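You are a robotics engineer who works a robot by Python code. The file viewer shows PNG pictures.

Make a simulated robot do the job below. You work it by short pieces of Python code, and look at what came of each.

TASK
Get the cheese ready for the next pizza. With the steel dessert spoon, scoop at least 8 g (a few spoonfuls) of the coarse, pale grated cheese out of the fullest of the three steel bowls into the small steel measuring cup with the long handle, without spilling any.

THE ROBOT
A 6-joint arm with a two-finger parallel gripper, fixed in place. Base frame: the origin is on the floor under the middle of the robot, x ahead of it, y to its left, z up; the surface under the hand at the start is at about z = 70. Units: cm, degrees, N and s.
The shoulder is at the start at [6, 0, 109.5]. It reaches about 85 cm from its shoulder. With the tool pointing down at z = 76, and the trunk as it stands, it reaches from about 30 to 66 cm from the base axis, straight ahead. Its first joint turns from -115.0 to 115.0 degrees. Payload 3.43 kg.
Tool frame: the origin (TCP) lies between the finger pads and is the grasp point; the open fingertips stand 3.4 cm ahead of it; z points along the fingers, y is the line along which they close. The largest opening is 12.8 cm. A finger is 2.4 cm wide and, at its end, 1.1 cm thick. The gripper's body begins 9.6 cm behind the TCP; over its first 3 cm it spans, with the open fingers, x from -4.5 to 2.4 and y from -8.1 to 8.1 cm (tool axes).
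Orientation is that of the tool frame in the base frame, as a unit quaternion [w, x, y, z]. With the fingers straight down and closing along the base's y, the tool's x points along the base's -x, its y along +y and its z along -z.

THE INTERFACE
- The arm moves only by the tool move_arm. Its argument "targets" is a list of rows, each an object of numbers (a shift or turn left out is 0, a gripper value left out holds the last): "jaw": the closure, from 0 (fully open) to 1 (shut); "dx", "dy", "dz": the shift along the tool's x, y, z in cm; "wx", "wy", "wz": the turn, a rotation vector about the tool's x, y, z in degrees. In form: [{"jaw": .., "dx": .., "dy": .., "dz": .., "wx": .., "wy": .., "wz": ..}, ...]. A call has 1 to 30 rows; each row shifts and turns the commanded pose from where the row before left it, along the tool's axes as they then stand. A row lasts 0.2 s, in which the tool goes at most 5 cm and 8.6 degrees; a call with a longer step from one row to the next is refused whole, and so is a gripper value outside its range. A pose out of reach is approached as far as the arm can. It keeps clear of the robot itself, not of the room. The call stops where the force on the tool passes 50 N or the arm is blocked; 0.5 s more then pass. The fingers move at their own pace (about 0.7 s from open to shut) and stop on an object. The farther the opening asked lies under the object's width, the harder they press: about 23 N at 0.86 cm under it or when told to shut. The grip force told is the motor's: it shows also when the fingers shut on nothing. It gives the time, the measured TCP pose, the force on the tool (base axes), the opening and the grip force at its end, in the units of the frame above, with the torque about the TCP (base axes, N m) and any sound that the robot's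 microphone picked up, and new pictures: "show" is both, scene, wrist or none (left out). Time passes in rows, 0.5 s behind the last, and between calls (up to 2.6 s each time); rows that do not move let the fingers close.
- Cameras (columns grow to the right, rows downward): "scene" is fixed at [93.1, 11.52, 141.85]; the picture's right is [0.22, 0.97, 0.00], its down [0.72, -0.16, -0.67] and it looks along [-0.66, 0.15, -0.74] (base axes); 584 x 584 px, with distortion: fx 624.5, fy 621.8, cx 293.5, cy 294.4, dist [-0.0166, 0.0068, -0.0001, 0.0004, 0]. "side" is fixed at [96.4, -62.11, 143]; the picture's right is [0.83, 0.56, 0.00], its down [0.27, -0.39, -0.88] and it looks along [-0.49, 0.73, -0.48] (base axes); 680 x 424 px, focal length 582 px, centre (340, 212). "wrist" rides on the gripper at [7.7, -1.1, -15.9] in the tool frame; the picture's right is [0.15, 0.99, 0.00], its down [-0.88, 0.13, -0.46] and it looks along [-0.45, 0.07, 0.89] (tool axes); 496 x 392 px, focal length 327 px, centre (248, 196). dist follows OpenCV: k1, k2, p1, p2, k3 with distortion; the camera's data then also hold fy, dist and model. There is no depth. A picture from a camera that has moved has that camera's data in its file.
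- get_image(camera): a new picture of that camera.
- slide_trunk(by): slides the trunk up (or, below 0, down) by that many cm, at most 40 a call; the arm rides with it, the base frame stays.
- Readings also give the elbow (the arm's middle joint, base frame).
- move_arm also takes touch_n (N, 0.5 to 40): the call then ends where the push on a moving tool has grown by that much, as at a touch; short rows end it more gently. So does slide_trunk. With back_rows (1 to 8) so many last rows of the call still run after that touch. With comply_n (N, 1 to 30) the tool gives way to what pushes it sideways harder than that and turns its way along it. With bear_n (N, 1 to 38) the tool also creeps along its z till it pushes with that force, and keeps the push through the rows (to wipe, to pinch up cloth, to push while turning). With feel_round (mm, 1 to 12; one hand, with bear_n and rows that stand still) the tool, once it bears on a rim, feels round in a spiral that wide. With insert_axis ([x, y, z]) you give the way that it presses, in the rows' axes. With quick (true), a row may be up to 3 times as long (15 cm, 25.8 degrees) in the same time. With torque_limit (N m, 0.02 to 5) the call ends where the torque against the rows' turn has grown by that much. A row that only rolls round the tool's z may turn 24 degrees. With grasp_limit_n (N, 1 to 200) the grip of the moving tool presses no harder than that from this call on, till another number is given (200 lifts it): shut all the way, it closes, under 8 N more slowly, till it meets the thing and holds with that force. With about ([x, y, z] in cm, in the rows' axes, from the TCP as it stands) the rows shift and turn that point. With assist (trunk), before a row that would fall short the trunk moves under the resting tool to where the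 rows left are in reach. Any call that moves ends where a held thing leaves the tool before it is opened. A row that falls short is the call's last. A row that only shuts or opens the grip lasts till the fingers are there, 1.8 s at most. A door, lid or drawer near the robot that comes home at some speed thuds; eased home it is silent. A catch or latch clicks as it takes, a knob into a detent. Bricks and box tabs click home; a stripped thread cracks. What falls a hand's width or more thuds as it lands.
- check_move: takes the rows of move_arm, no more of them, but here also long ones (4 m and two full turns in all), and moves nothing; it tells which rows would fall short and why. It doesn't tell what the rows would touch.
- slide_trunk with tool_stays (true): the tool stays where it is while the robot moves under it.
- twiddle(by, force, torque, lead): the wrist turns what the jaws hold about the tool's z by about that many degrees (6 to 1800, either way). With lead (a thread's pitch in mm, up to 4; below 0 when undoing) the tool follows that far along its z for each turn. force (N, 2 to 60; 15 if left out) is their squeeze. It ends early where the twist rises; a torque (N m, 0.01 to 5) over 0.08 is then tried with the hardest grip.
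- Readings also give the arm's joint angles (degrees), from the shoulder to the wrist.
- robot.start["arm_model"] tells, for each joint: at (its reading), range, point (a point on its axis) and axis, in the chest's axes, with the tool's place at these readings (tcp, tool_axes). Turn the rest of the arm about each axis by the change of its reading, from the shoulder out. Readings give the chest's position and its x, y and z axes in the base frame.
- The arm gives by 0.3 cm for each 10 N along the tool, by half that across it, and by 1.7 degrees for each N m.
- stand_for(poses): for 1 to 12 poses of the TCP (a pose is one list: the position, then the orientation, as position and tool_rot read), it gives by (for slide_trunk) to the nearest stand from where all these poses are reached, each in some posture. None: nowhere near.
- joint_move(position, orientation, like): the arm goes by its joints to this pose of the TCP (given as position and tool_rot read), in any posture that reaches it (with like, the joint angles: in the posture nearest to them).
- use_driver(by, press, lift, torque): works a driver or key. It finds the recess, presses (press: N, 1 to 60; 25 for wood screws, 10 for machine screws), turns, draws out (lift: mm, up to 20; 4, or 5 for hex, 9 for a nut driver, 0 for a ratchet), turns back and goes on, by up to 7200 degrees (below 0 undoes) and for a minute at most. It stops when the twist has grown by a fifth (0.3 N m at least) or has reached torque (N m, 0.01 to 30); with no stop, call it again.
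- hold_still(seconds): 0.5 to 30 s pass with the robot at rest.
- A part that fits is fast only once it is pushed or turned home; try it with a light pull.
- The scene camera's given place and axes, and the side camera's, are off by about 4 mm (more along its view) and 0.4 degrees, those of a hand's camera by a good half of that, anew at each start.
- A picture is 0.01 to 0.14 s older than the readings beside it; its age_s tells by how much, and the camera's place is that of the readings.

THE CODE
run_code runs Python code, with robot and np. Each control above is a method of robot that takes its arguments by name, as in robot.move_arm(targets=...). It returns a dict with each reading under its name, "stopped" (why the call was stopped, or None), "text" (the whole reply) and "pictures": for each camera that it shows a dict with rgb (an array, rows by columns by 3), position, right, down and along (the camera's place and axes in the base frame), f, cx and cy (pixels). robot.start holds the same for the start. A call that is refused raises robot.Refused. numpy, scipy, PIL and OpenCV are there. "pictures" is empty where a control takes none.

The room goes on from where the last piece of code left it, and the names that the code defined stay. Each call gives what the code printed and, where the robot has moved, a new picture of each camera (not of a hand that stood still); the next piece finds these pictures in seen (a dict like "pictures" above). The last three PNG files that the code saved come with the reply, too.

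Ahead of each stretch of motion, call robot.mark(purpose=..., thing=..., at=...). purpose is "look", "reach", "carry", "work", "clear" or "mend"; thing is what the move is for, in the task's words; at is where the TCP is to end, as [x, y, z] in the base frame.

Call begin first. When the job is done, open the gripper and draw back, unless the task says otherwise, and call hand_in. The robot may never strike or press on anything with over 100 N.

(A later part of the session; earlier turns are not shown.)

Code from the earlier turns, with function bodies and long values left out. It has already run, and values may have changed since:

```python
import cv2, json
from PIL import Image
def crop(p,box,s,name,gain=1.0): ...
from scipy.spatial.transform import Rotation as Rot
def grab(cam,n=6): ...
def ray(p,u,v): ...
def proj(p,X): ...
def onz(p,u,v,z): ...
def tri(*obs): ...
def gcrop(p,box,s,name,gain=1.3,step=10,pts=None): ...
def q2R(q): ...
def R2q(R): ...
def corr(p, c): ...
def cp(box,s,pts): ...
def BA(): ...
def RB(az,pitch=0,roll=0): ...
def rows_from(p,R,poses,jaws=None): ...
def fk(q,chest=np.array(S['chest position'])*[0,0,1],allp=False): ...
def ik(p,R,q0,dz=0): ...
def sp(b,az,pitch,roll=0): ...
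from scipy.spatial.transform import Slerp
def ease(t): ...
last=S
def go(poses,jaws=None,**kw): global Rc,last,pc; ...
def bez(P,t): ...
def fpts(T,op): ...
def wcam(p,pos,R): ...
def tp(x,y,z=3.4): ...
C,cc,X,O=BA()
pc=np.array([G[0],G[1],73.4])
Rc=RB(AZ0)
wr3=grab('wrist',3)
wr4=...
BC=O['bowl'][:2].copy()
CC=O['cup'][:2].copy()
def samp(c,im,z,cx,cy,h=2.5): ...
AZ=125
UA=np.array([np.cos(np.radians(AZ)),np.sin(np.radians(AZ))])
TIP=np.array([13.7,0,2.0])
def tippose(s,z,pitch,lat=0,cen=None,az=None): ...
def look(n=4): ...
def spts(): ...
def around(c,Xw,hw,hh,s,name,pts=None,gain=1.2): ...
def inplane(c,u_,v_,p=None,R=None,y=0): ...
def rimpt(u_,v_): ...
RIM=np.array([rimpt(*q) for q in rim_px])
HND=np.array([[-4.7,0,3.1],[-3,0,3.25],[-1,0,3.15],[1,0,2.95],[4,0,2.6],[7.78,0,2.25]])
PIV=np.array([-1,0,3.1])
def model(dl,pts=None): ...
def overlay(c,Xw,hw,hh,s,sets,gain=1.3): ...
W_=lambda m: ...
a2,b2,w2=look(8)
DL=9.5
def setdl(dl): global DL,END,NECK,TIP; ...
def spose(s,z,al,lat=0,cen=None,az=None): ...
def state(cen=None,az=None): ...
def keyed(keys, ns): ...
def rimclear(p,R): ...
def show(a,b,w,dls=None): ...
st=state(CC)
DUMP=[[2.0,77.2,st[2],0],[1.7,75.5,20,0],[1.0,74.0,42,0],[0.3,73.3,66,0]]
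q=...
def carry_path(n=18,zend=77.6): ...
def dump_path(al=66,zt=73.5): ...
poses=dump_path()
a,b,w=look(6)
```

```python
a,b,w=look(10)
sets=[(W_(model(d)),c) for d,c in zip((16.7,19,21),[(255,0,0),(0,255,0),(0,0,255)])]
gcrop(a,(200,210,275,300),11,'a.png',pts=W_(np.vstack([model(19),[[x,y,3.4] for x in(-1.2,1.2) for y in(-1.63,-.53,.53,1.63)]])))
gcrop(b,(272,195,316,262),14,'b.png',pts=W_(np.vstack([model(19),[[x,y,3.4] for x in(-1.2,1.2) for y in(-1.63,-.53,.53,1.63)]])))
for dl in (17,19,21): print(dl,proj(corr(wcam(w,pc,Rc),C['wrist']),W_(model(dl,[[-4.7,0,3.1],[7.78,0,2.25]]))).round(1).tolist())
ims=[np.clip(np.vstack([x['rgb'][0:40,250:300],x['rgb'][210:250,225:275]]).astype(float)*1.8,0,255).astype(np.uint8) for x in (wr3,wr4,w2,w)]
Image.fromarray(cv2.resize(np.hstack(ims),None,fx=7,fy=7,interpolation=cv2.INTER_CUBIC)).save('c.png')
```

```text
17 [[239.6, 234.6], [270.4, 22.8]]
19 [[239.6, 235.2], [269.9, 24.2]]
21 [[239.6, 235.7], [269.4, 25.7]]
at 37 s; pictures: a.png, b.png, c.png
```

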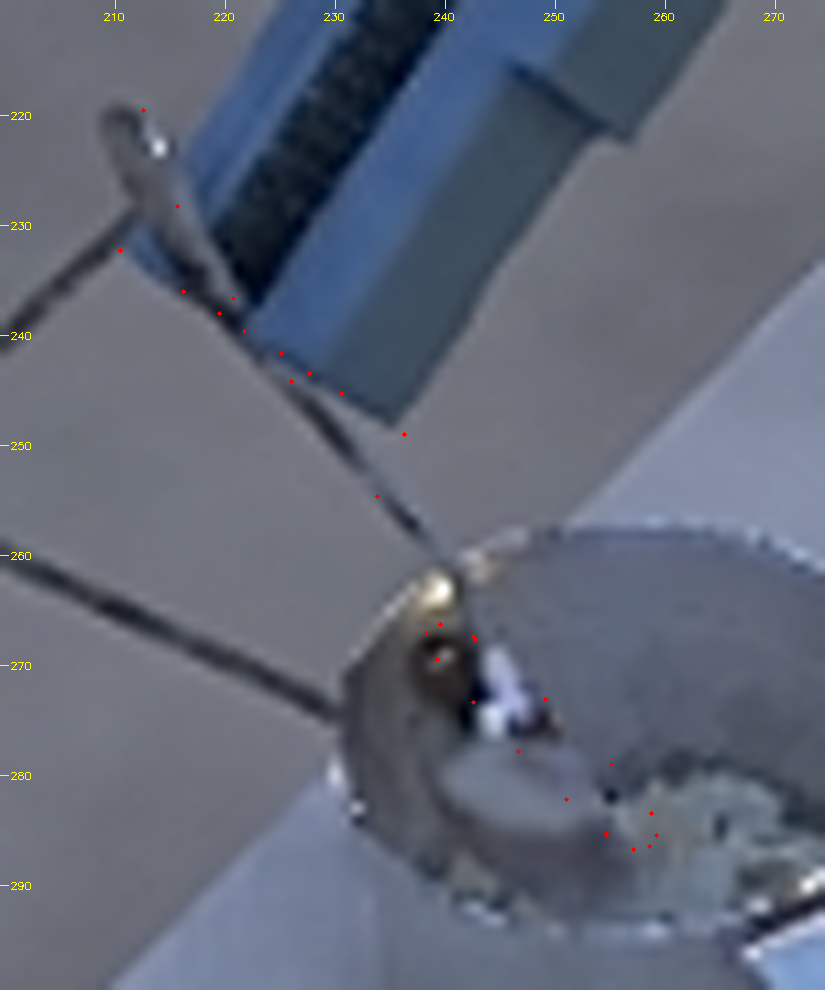

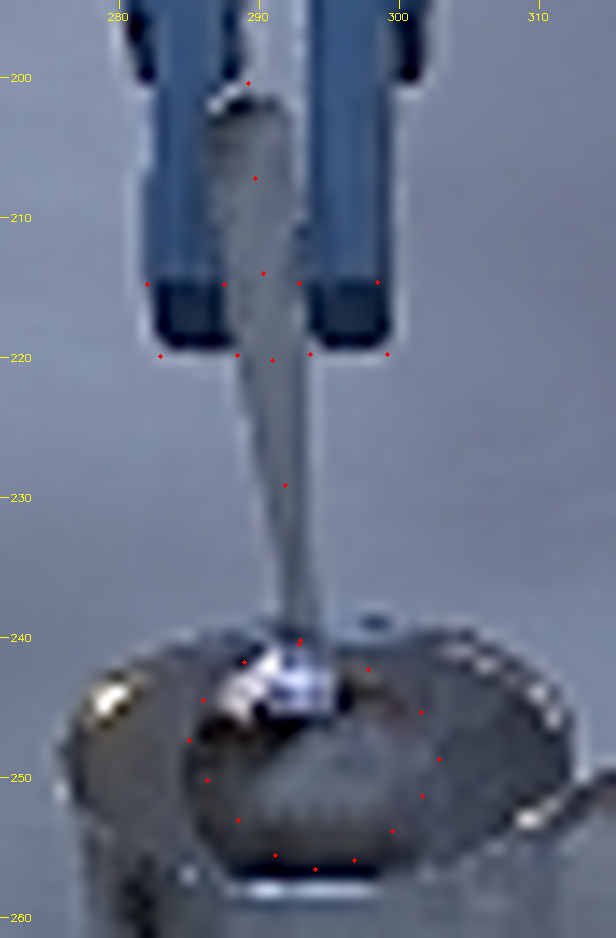

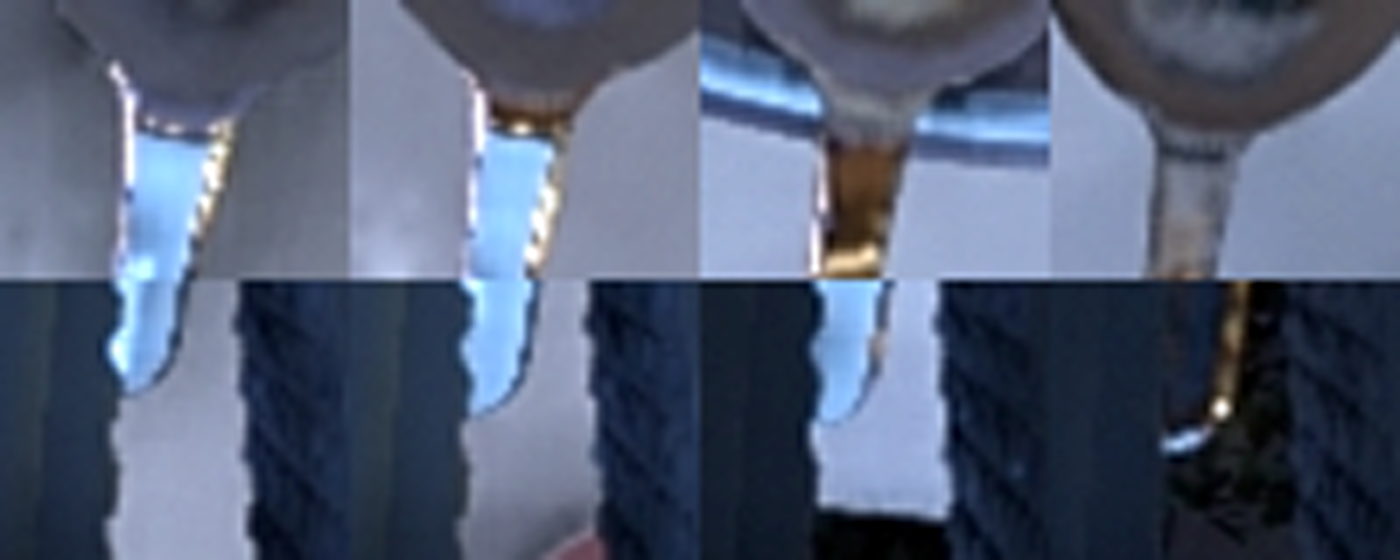

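```python
setdl(18.7)
HN=model(DL,HND+[0,0,0.05])
def handle_at_rim(p,R):
    Wp=p+HN@R.T; s_=(Wp[:,:2]-BC)@UA
    return np.interp(-10.1,s_,Wp[:,2]), np.interp(-10.1,s_,HND[:,0]+4.7)
for al in (20,21,22,23,24): print(al,np.round(handle_at_rim(*spose(2.2,72.7,al)),2))
from scipy.optimize import brentq
alf=brentq(lambda al:handle_at_rim(*spose(2.2,72.7,al))[0]-77.85,15,35); print(alf)
st=state(); print(np.round(st,1))
K=keyed([st,[st[0]-0.6,78.3,58,st[3]+0.2],[8.5,80.6,45,-8.5],[-0.6,77.3,38,-0.9],[-1.2,74.0,33,0],[2.2,72.7,alf,0]],[4,5,5,4,6])
poses=[spose(*k) for k in K]
for k,(p,R) in zip(K,poses):
    t=p+R@TIP; print(k.round(1),'rb',np.linalg.norm(t[:2]-BC).round(1),'rc',np.linalg.norm(t[:2]-CC).round(1),round(float(rimclear(p,R)),1))
rw=rows_from(pc,Rc,poses); print(max(np.linalg.norm([x['dx'],x['dy'],x['dz']]) for x in rw),max(np.linalg.norm([x['wx'],x['wy'],x['wz']]) for x in rw))
```

```text
20 [77.04  5.46]
21 [77.28  5.38]
22 [77.53  5.29]
23 [77.77  5.2 ]
24 [78.03  5.1 ]
23.29802127848269
[ 17.4  73.3  68.  -15.6]
[ 17.4  74.2  66.5 -15.6] rb 23.4 rc 0.4 11.4
[ 17.3  75.7  63.9 -15.6] rb 23.2 rc 0.5 11.5
[ 17.1  77.2  60.9 -15.5] rb 23.1 rc 0.7 11.7
[ 16.8  78.3  58.  -15.4] rb 22.8 rc 1.0 11.8
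[ 16.1  79.   55.3 -14.9] rb 21.9 rc 1.9 11.2
[ 14.5  79.6  52.5 -13.6] rb 19.9 rc 3.8 9.8
[ 12.6  80.1  49.7 -11.9] rb 17.3 rc 6.4 8.4
[ 10.4  80.5  47.1 -10.1] rb 14.5 rc 9.2 7.5
[ 8.5 80.6 45.  -8.5] rb 12.0 rc 11.7 7.2
[ 6.5 80.4 43.3 -6.8] rb 9.4 rc 14.3 7.4
[ 4.2 79.8 41.9 -5. ] rb 6.5 rc 17.3 7.9
[ 2.  79.  40.5 -3.2] rb 3.7 rc 20.2 7.8
[ 0.2 78.1 39.3 -1.7] rb 1.7 rc 22.4 6.6
[-0.6 77.3 38.  -0.9] rb 1.1 rc 23.6 5.4
[-0.8 76.4 36.7 -0.5] rb 1.0 rc 24.0 4.5
[-1.  75.5 35.5 -0.3] rb 1.1 rc 24.3 3.4
[-1.2 74.6 34.3 -0.1] rb 1.2 rc 24.5 2.5
[-1.2 74.  33.   0. ] rb 1.2 rc 24.6 1.7
[-0.9 73.7 31.3  0. ] rb 0.9 rc 24.4 1.3
[-0.3 73.3 29.2  0. ] rb 0.3 rc 23.9 1.0
[ 0.5 73.1 27.1  0. ] rb 0.5 rc 23.3 0.8
[ 1.3 72.9 25.2  0. ] rb 1.3 rc 22.7 0.6
[ 1.9 72.7 23.8  0. ] rb 1.9 rc 22.3 0.5
[ 2.2 72.7 23.3  0. ] rb 2.2 rc 22.1 0.5
3.3225735628633366 3.048093553459119
at 37 s; pictures: none, as the robot has not moved
```

```python
robot.mark(purpose='mend',thing='steel dessert spoon, slipped in the grip: rest it in the cheese bowl',at=[float(v) for v in poses[-1][0]])
r=go(poses)
a,b,w=look(6);show(a,b,w)
gcrop(w,(190,0,330,260),4,'c.png',step=20)
```

```text
t 42.1 pos [56.72, 7.25, 81.44] err [ 0.04 -0.03  0.04] [-0.01  0.36 -0.17] F [-0.4, 0.0, 1.7] M [0.05, 0.02, -0.05] open 1.06 23.0 q [-12.4, 52.0, 0.0, 82.7, -13.1, 42.5, 76.7]
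["joints allow a turn about the tool's z of: [90.0, -250.0]"]
at 44 s; pictures: scene, wrist, side, a.png, b.png, c.png
```

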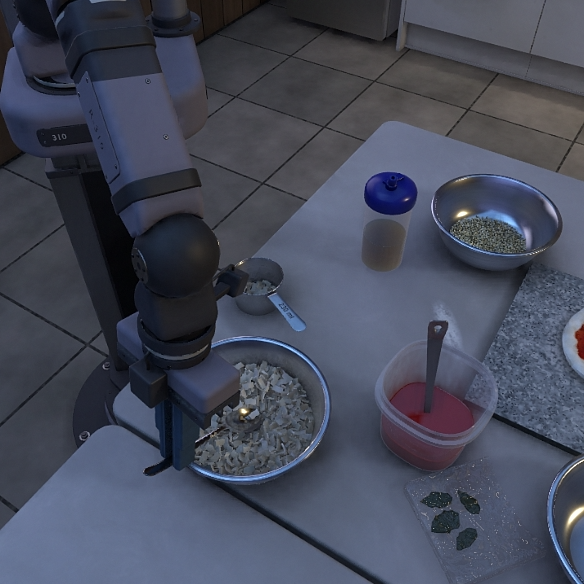

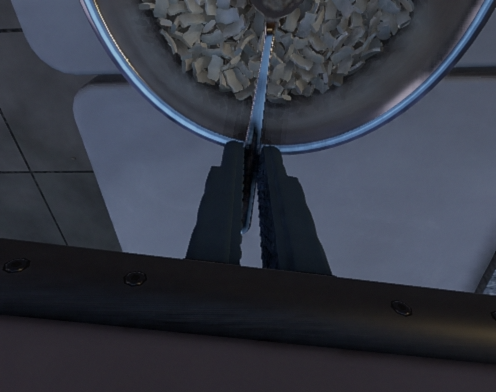

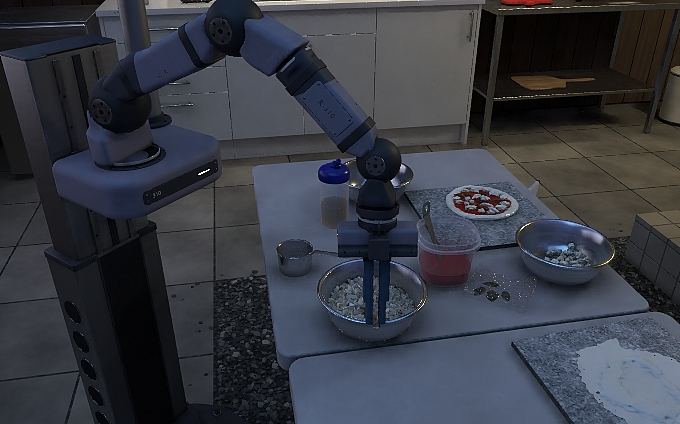

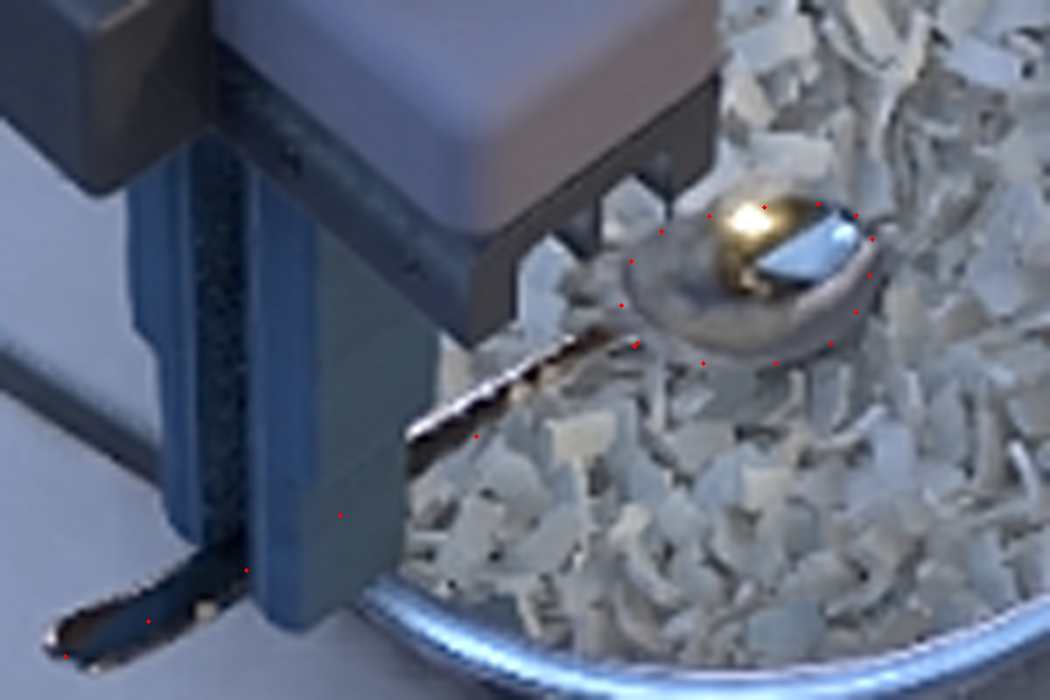

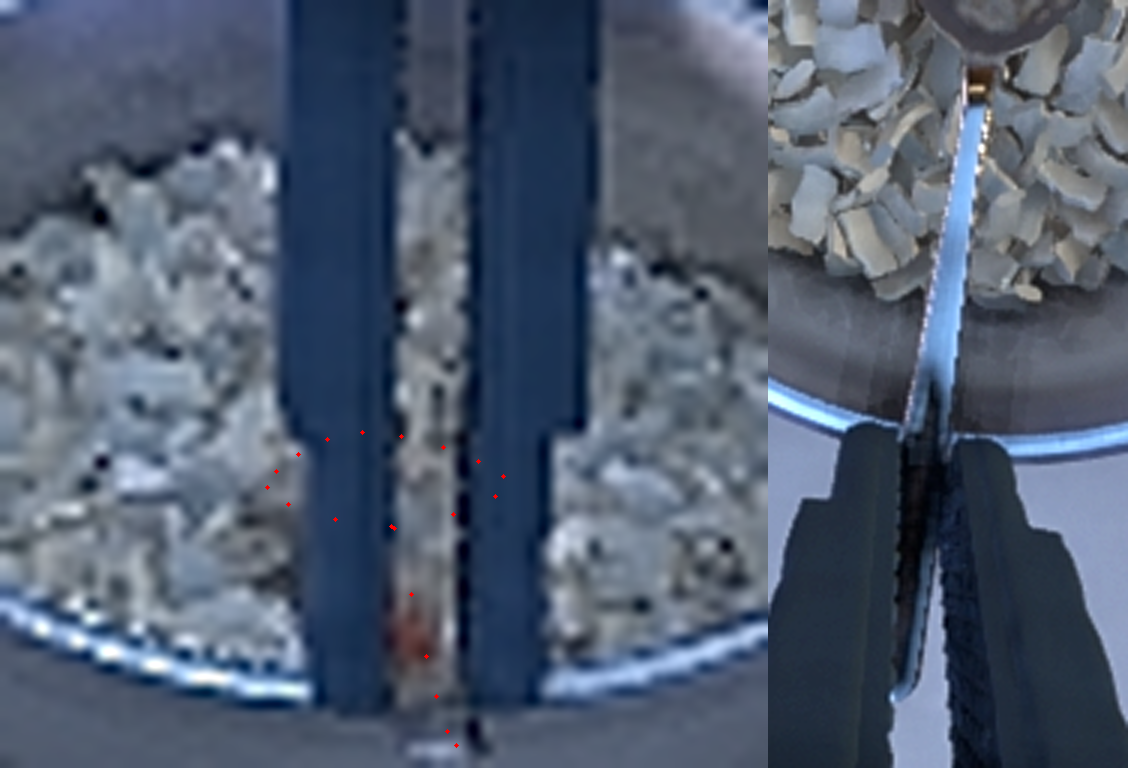

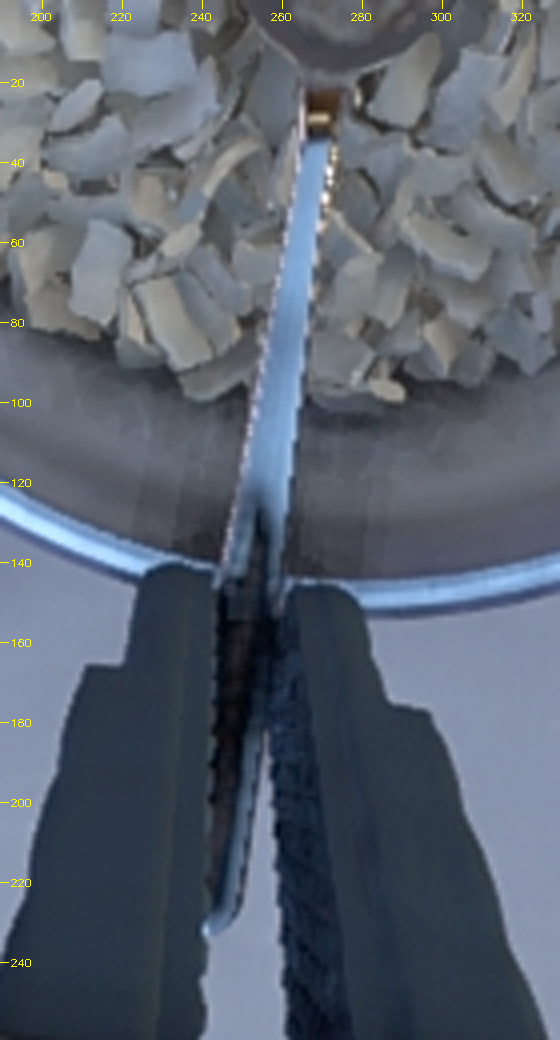

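```python
r=go([(pc,Rc)]*3,[0.83,0.83,0.83])
a,b,w=look(8);show(a,b,w)
gcrop(w,(190,0,330,260),4,'c.png',step=20)
```

```text
t 47.4 pos [56.67, 7.26, 81.34] err [-0.01 -0.02 -0.06] [ 0.13  0.15 -0.19] F [0.6, -0.1, -0.6] M [0.0, -0.02, 0.0] open 2.11 0.1 q [-12.4, 52.1, 0.0, 82.7, -13.3, 42.4, 77.0]
['mean force: [0.23, 0.07, -0.15]', "joints allow a turn about the tool's z of: [90.0, -250.0]"]
at 47 s; pictures: scene, wrist, side, a.png, b.png, c.png
```

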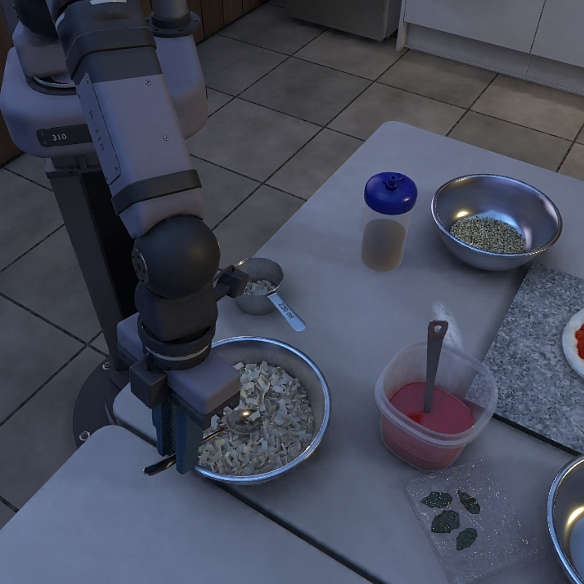

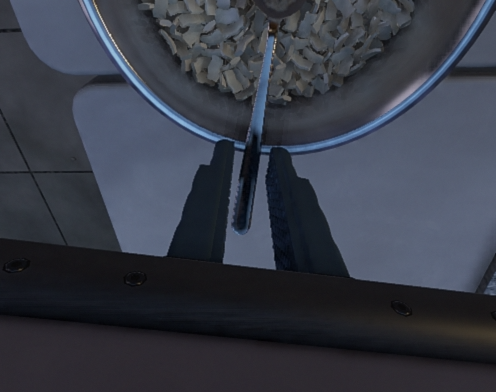

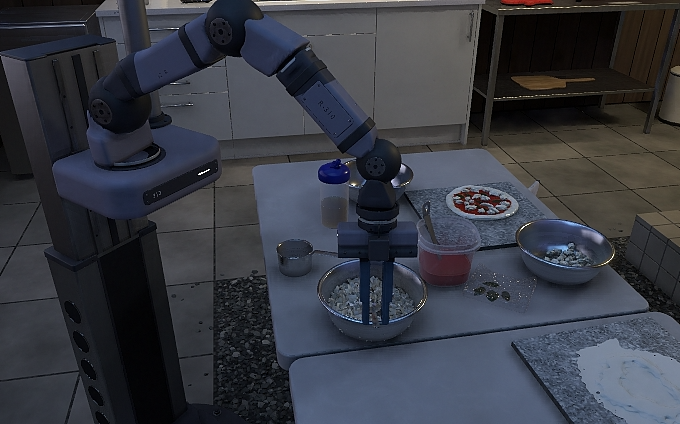

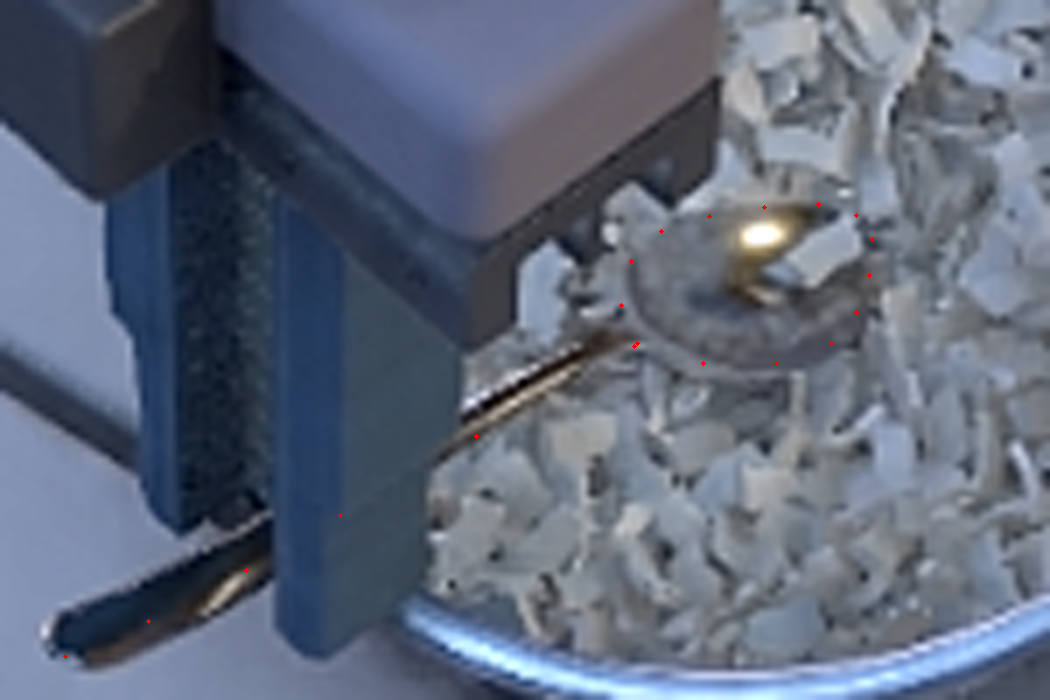

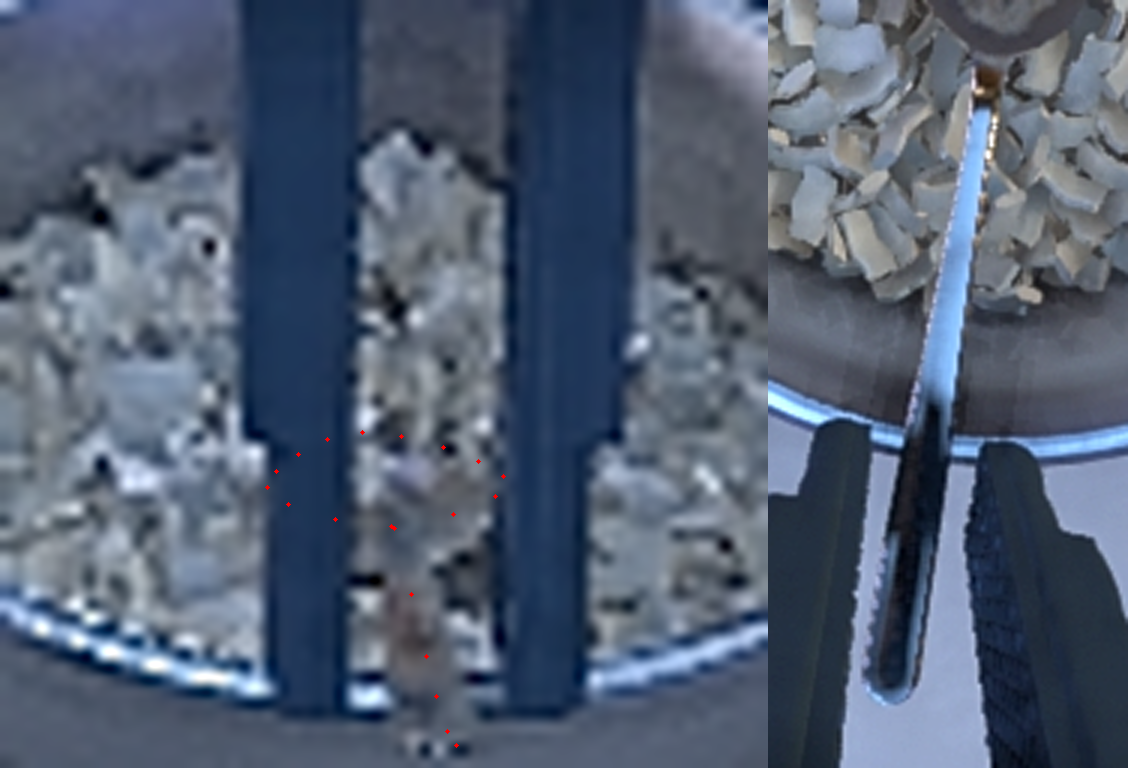

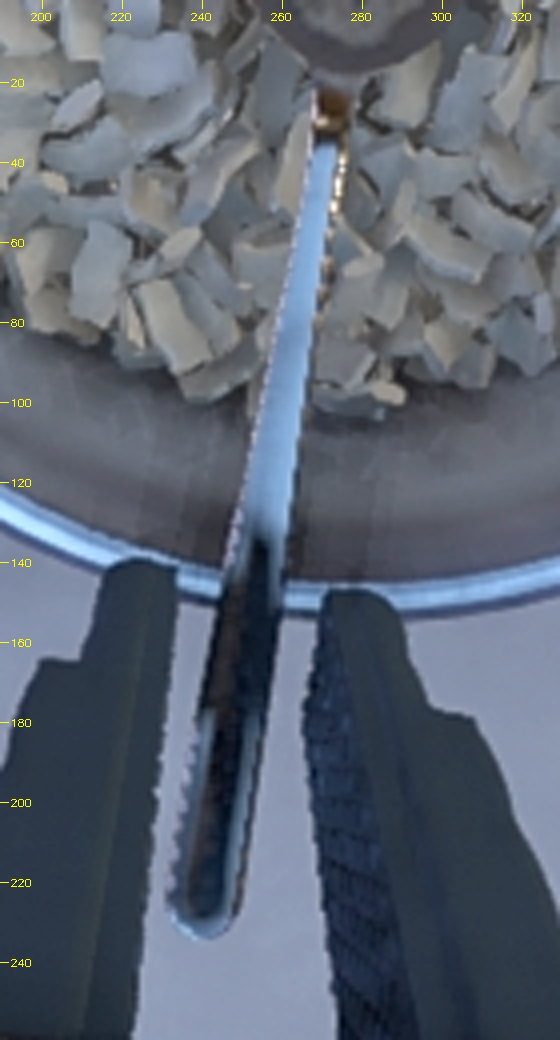

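```python
# spoon's own frame (as it lay at the first grasp) -> world
Ry=lambda d: Rot.from_euler('y',-d,degrees=True).as_matrix()
Rs=Rc@Rot.from_euler('z',0.8,degrees=True).as_matrix()@Ry(19); ps=pc+Rc@PIV-Rs@PIV
HP=np.array([4.2,0,2.55]); hw_=ps+Rs@HP
P_now=np.degrees(np.arcsin(-Rc[2,0])); Rn=RB(AZ-0.8,P_now+6)
NP=np.array([0,0,2.6]); pn=hw_-Rn@NP
print(hw_,pn,P_now)
def corners(p,R,op): return np.array([p+R@[x,y,3.4] for x in(-1.2,1.2) for y in(-op/2-1.1,op/2+1.1)])
cn=corners(pn,Rn,2.1); print(np.c_[np.linalg.norm(cn[:,:2]-BC,axis=1),cn[:,2]].round(2))
h=np.r_[UA,0]
ts=[ease((i+1)/8) for i in range(8)]
sl=Slerp([0,1],Rot.from_matrix([Rc,Rn]))
poses=[(bez([pc,pc+[0,0,1.2]+0.8*h,pn+[0,0,3.4]+0.3*h,pn],t),sl(t).as_matrix()) for t in ts]
for p,R in poses:
    cn=corners(p,R,2.1); print(np.linalg.norm(cn[:,:2]-BC,axis=1)[[0,2]].round(2),cn[[0,2],2].round(2))
```

```text
[54.84226386 10.03081861 76.48839469] [54.4443975  10.61626118 78.99018592] 9.798021278482684
[[ 8.21 76.05]
 [ 8.3  76.05]
 [ 6.   75.39]
 [ 6.11 75.39]]
[11.76  9.45] [78.4  77.99]
[11.37  9.06] [78.73 78.28]
[10.61  8.32] [78.97 78.48]
[9.63 7.36] [78.87 78.34]
[8.76 6.52] [78.3  77.73]
[8.28 6.05] [77.38 76.76]
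[8.18 5.97] [76.46 75.81]
[8.21 6.  ] [76.05 75.39]
at 47 s; pictures: none, as the robot has not moved
```

```python
robot.mark(purpose='mend',thing='steel dessert spoon: grip the handle nearer its balance point',at=[float(v) for v in pn])
r=go(poses)
# new spoon-in-tool model
def set_grip(dl,dy=0,dx=0,dz=0):
    global model
    PIVN=HP+[-1.1,0,0.12]
    base=Ry(13)@(PIVN-HP)+NP+[dx,dy,dz]
    def model(d,pts=None):
        pts=np.vstack([RIM,HND]) if pts is None else np.atleast_2d(np.array(pts,float))
        return (pts-PIVN)@Ry(d).T+base
    setdl(dl)
set_grip(13)
a,b,w=look(8);show(a,b,w)
wc=corr(wcam(w,pc,Rc),C['wrist'])
gcrop(wc,(190,0,330,260),4,'c.png',step=20,pts=W_(model(DL)))
```

```text
t 49.4 pos [54.42, 10.43, 79.01] err [-0.02 -0.19  0.02] [ 0.26  0.32 -0.02] F [-0.4, 0.8, 0.1] M [-0.02, -0.02, 0.0] open 2.11 0.2 q [-19.8, 53.1, 0.0, 88.1, -25.1, 37.7, 95.4]
["joints allow a turn about the tool's z of: [70.0, -270.0]"]
at 50 s; pictures: scene, wrist, side, a.png, b.png, c.png
```

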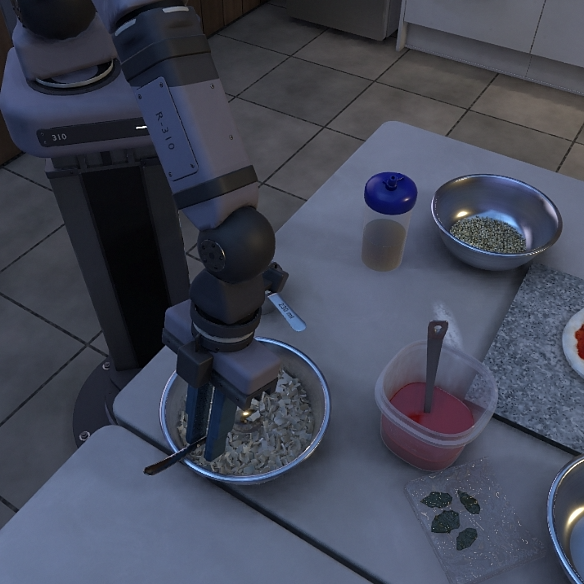

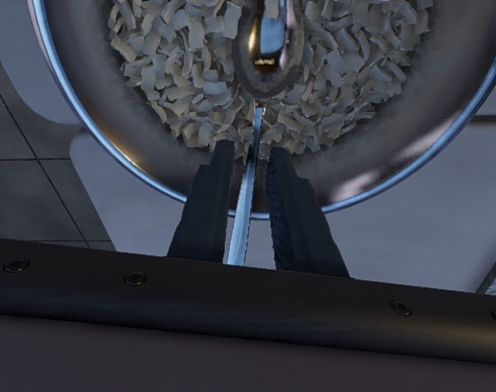

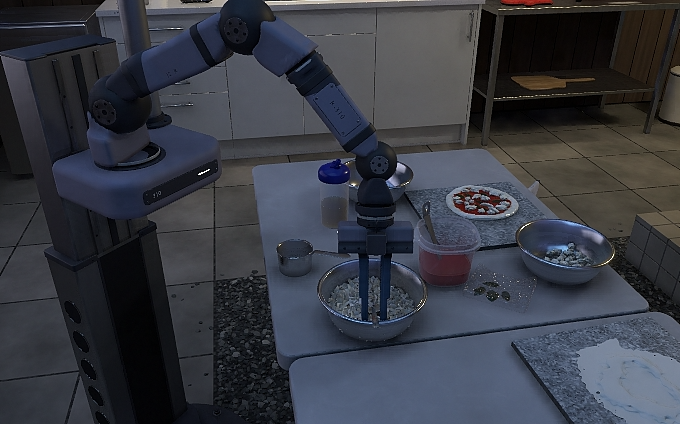

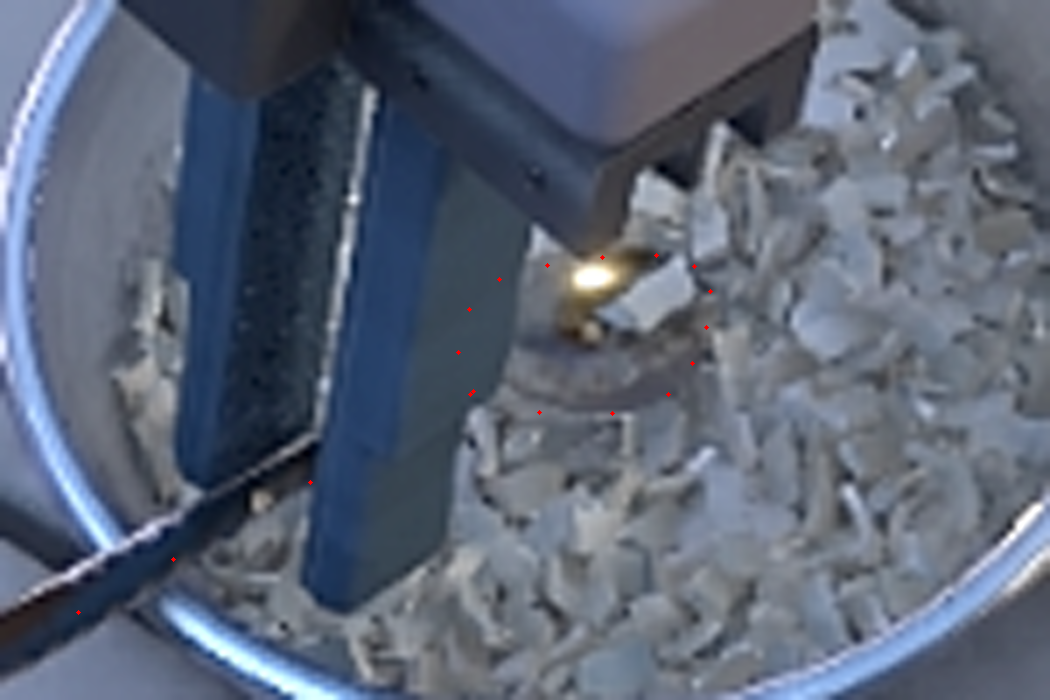

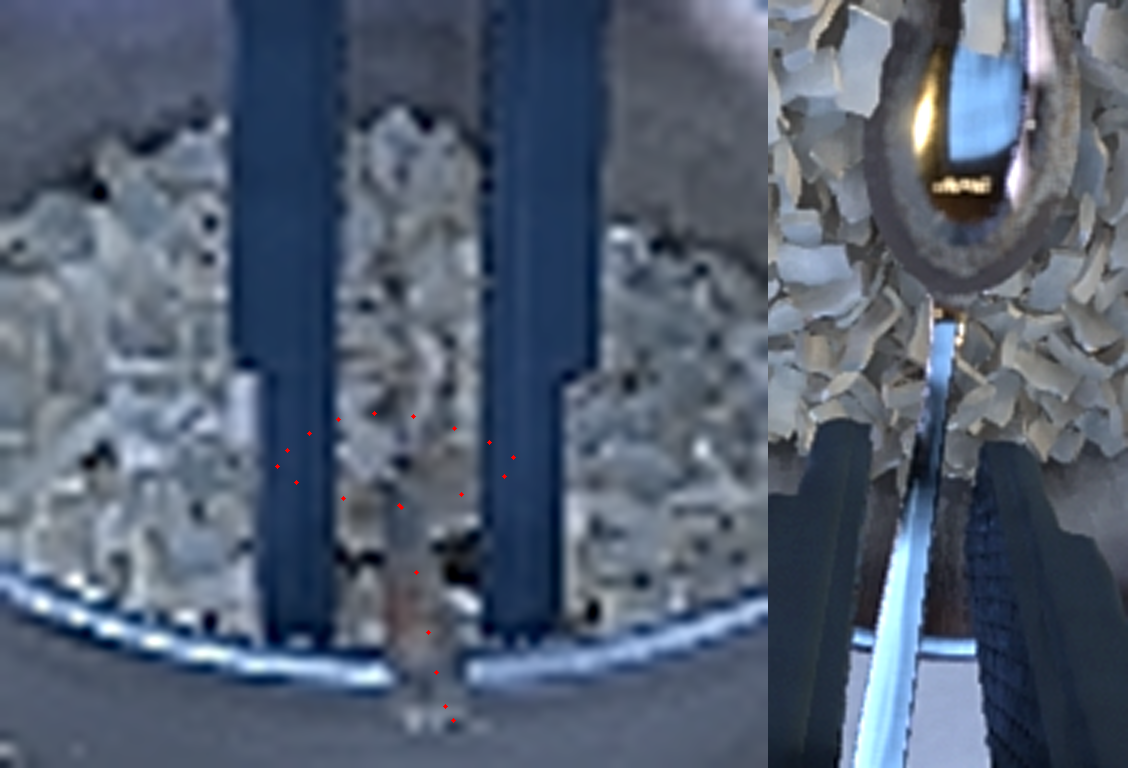

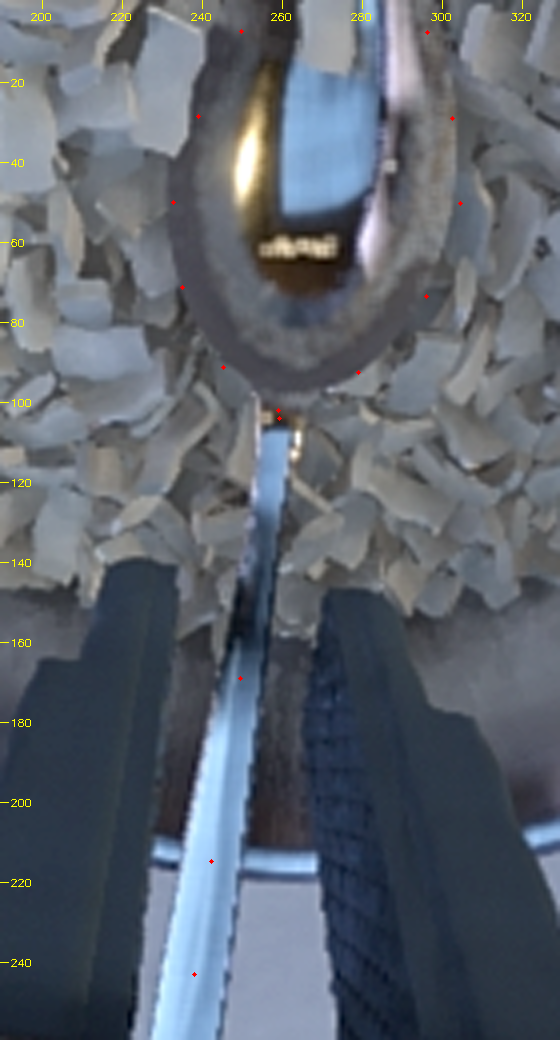

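```python
r=go([(pc,Rc)]*2,[1.0,1.0])
def rimclear(p,R):
    xs=np.linspace(-4.7,7.7,40); hn=model(DL,np.c_[xs,0*xs,np.interp(xs,HND[:,0],HND[:,2])+0.15])
    fing=np.array([[x,y,z] for x in(-1.2,0,1.2) for y in(-1.45,1.45) for z in(3.4,2.5,1.5,0.5)])
    pts=p+np.vstack([hn,fing])@R.T
    rr=np.linalg.norm(pts[:,:2]-BC,axis=1); return float((np.hypot(rr-10.1,pts[:,2]-77.35)-0.33).min())
print(np.round(state(),2),rimclear(pc,Rc))
LIFT=[[6.3,72.2,23,0],[6.9,74.2,15,0],[6.5,77,5,0],[5.6,79.9,-4,-2.4]]
K=keyed([state(),[1.5,71.7,35,0],[4.5,71.2,30,0]]+LIFT,[4,5,3,3,3,5])
poses=[spose(*k) for k in K]
print([round(rimclear(*p),1) for p in poses])
print([round(float(corners(*p,0.6)[:,2].min()),1) for p in poses])
w=grab('wrist',3); gcrop(corr(wcam(w,pc,Rc),C['wrist']),(190,0,330,260),4,'c.png',step=20,pts=W_(model(DL)))
```

```text
t 50.4 pos [54.38, 10.44, 79.01] err [-0.06 -0.18  0.02] [-0.2  -0.09  0.1 ] F [0.7, 0.9, -0.6] M [0.02, -0.03, 0.03] open 0.69 22.1 q [-19.9, 52.9, 0.0, 88.7, -25.9, 37.0, 96.4]
['mean force: [0.16, 0.05, -0.17]', "joints allow a turn about the tool's z of: [70.0, -270.0]"]
[ 2.17 72.63 23.6   0.19] 0.023738727876194077
[0.4, 0.9, 1.3, 1.5, 1.4, 1.4, 1.5, 1.5, 1.4, 1.4, 1.3, 1.2, 1.1, 1.0, 0.9, 0.7, 0.6, 0.6, 0.6, 0.7, 0.8, 0.9, 0.9]
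[75.6, 75.8, 76.0, 76.0, 75.8, 75.5, 75.3, 75.0, 74.8, 74.7, 74.8, 74.9, 75.1, 75.4, 75.8, 76.2, 76.7, 77.0, 77.3, 77.6, 77.9, 78.1, 78.2]
at 51 s; pictures: scene, wrist, side, c.png
```

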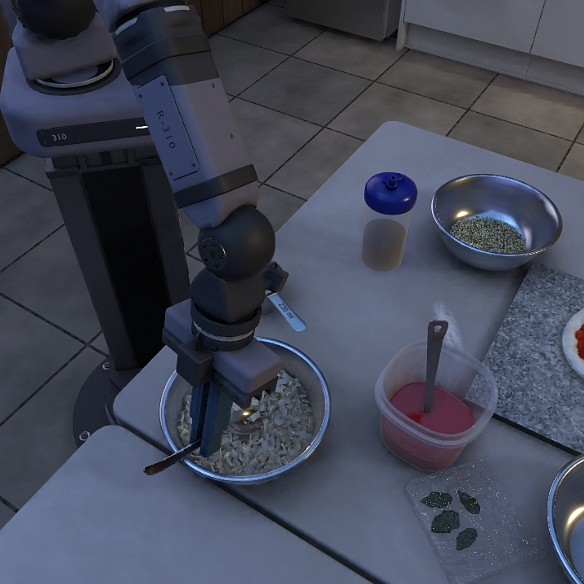

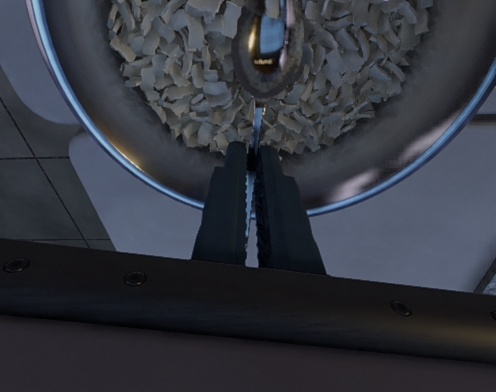

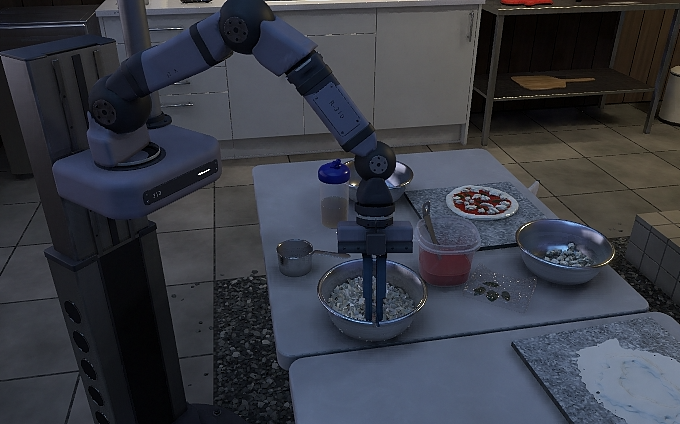

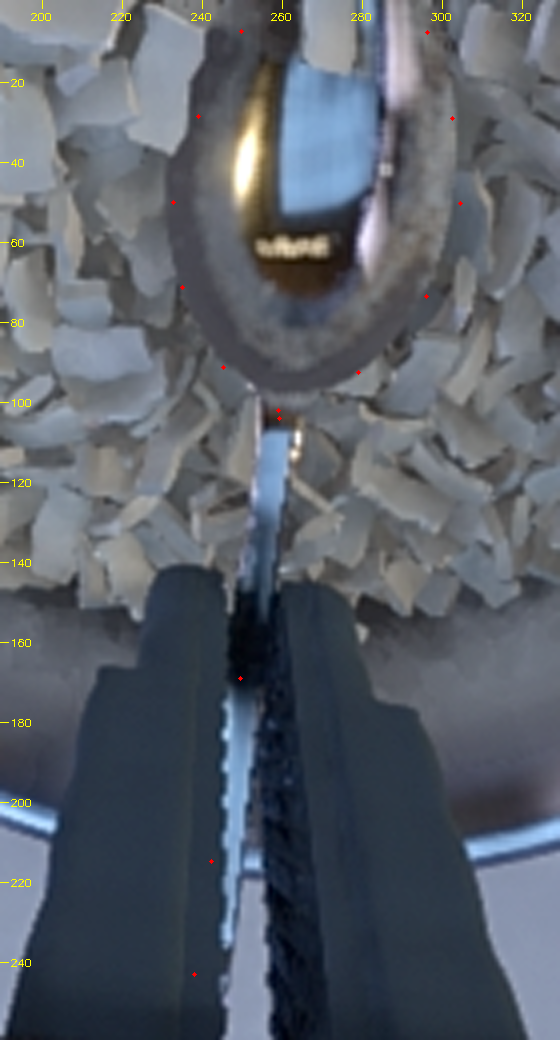

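```python
LIFT=[[6.3,72.2,23,0],[6.9,74.2,15.5,0],[6.5,77,6,0],[5.4,80.2,-4,-2.2]]
def wiggle(K,amp=0.5):
    W1=np.array(K[-1]); return list(K)+[W1+[0.4*k*amp,0,0,k*amp] for k in (1,-1,1,-1,0)]
K=wiggle(keyed([state(),[1.5,71.7,35,0],[4.5,71.2,30,0]]+LIFT,[4,5,3,3,3,5]))
poses=[spose(*k) for k in K]
print(len(poses),[round(rimclear(*p),1) for p in poses])
robot.mark(purpose='work',thing='scoop grated cheese with the spoon',at=[float(v) for v in poses[-1][0]])
r=go(poses)
def check(n=6):
    global a,b,w,wc
    a,b,w=look(n); wc=corr(wcam(w,pc,Rc),C['wrist'])
    sets=[(W_(model(DL)),(255,0,0))]
    Image.fromarray(overlay(a,pc+Rc@[2,0,3],75,60,7,sets)).save('a.png')
    gcrop(wc,(190,0,350,150),6,'b.png',step=20,pts=W_(model(DL)))
    around(a,pc+Rc@model(DL,[10.8,0,1.9])[0],32,28,14,'c.png')
check()
```

```text
28 [0.4, 0.9, 1.3, 1.5, 1.4, 1.4, 1.5, 1.5, 1.4, 1.4, 1.3, 1.2, 1.1, 1.1, 1.1, 1.0, 0.9, 0.9, 0.9, 1.0, 1.1, 1.2, 1.2, 1.2, 1.2, 1.2, 1.2, 1.2]
t 56.8 pos [51.84, 10.16, 82.19] err [-0.05 -0.13  0.08] [ 0.07  0.22 -0.26] F [0.3, 0.8, 0.0] M [-0.02, -0.04, -0.01] open 0.69 22.9 q [-6.9, 50.7, 0.0, 84.1, 13.5, 51.7, 52.8]
["joints allow a turn about the tool's z of: [120.0, -220.0]"]
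at 57 s; pictures: scene, wrist, side, a.png, b.png, c.png
```

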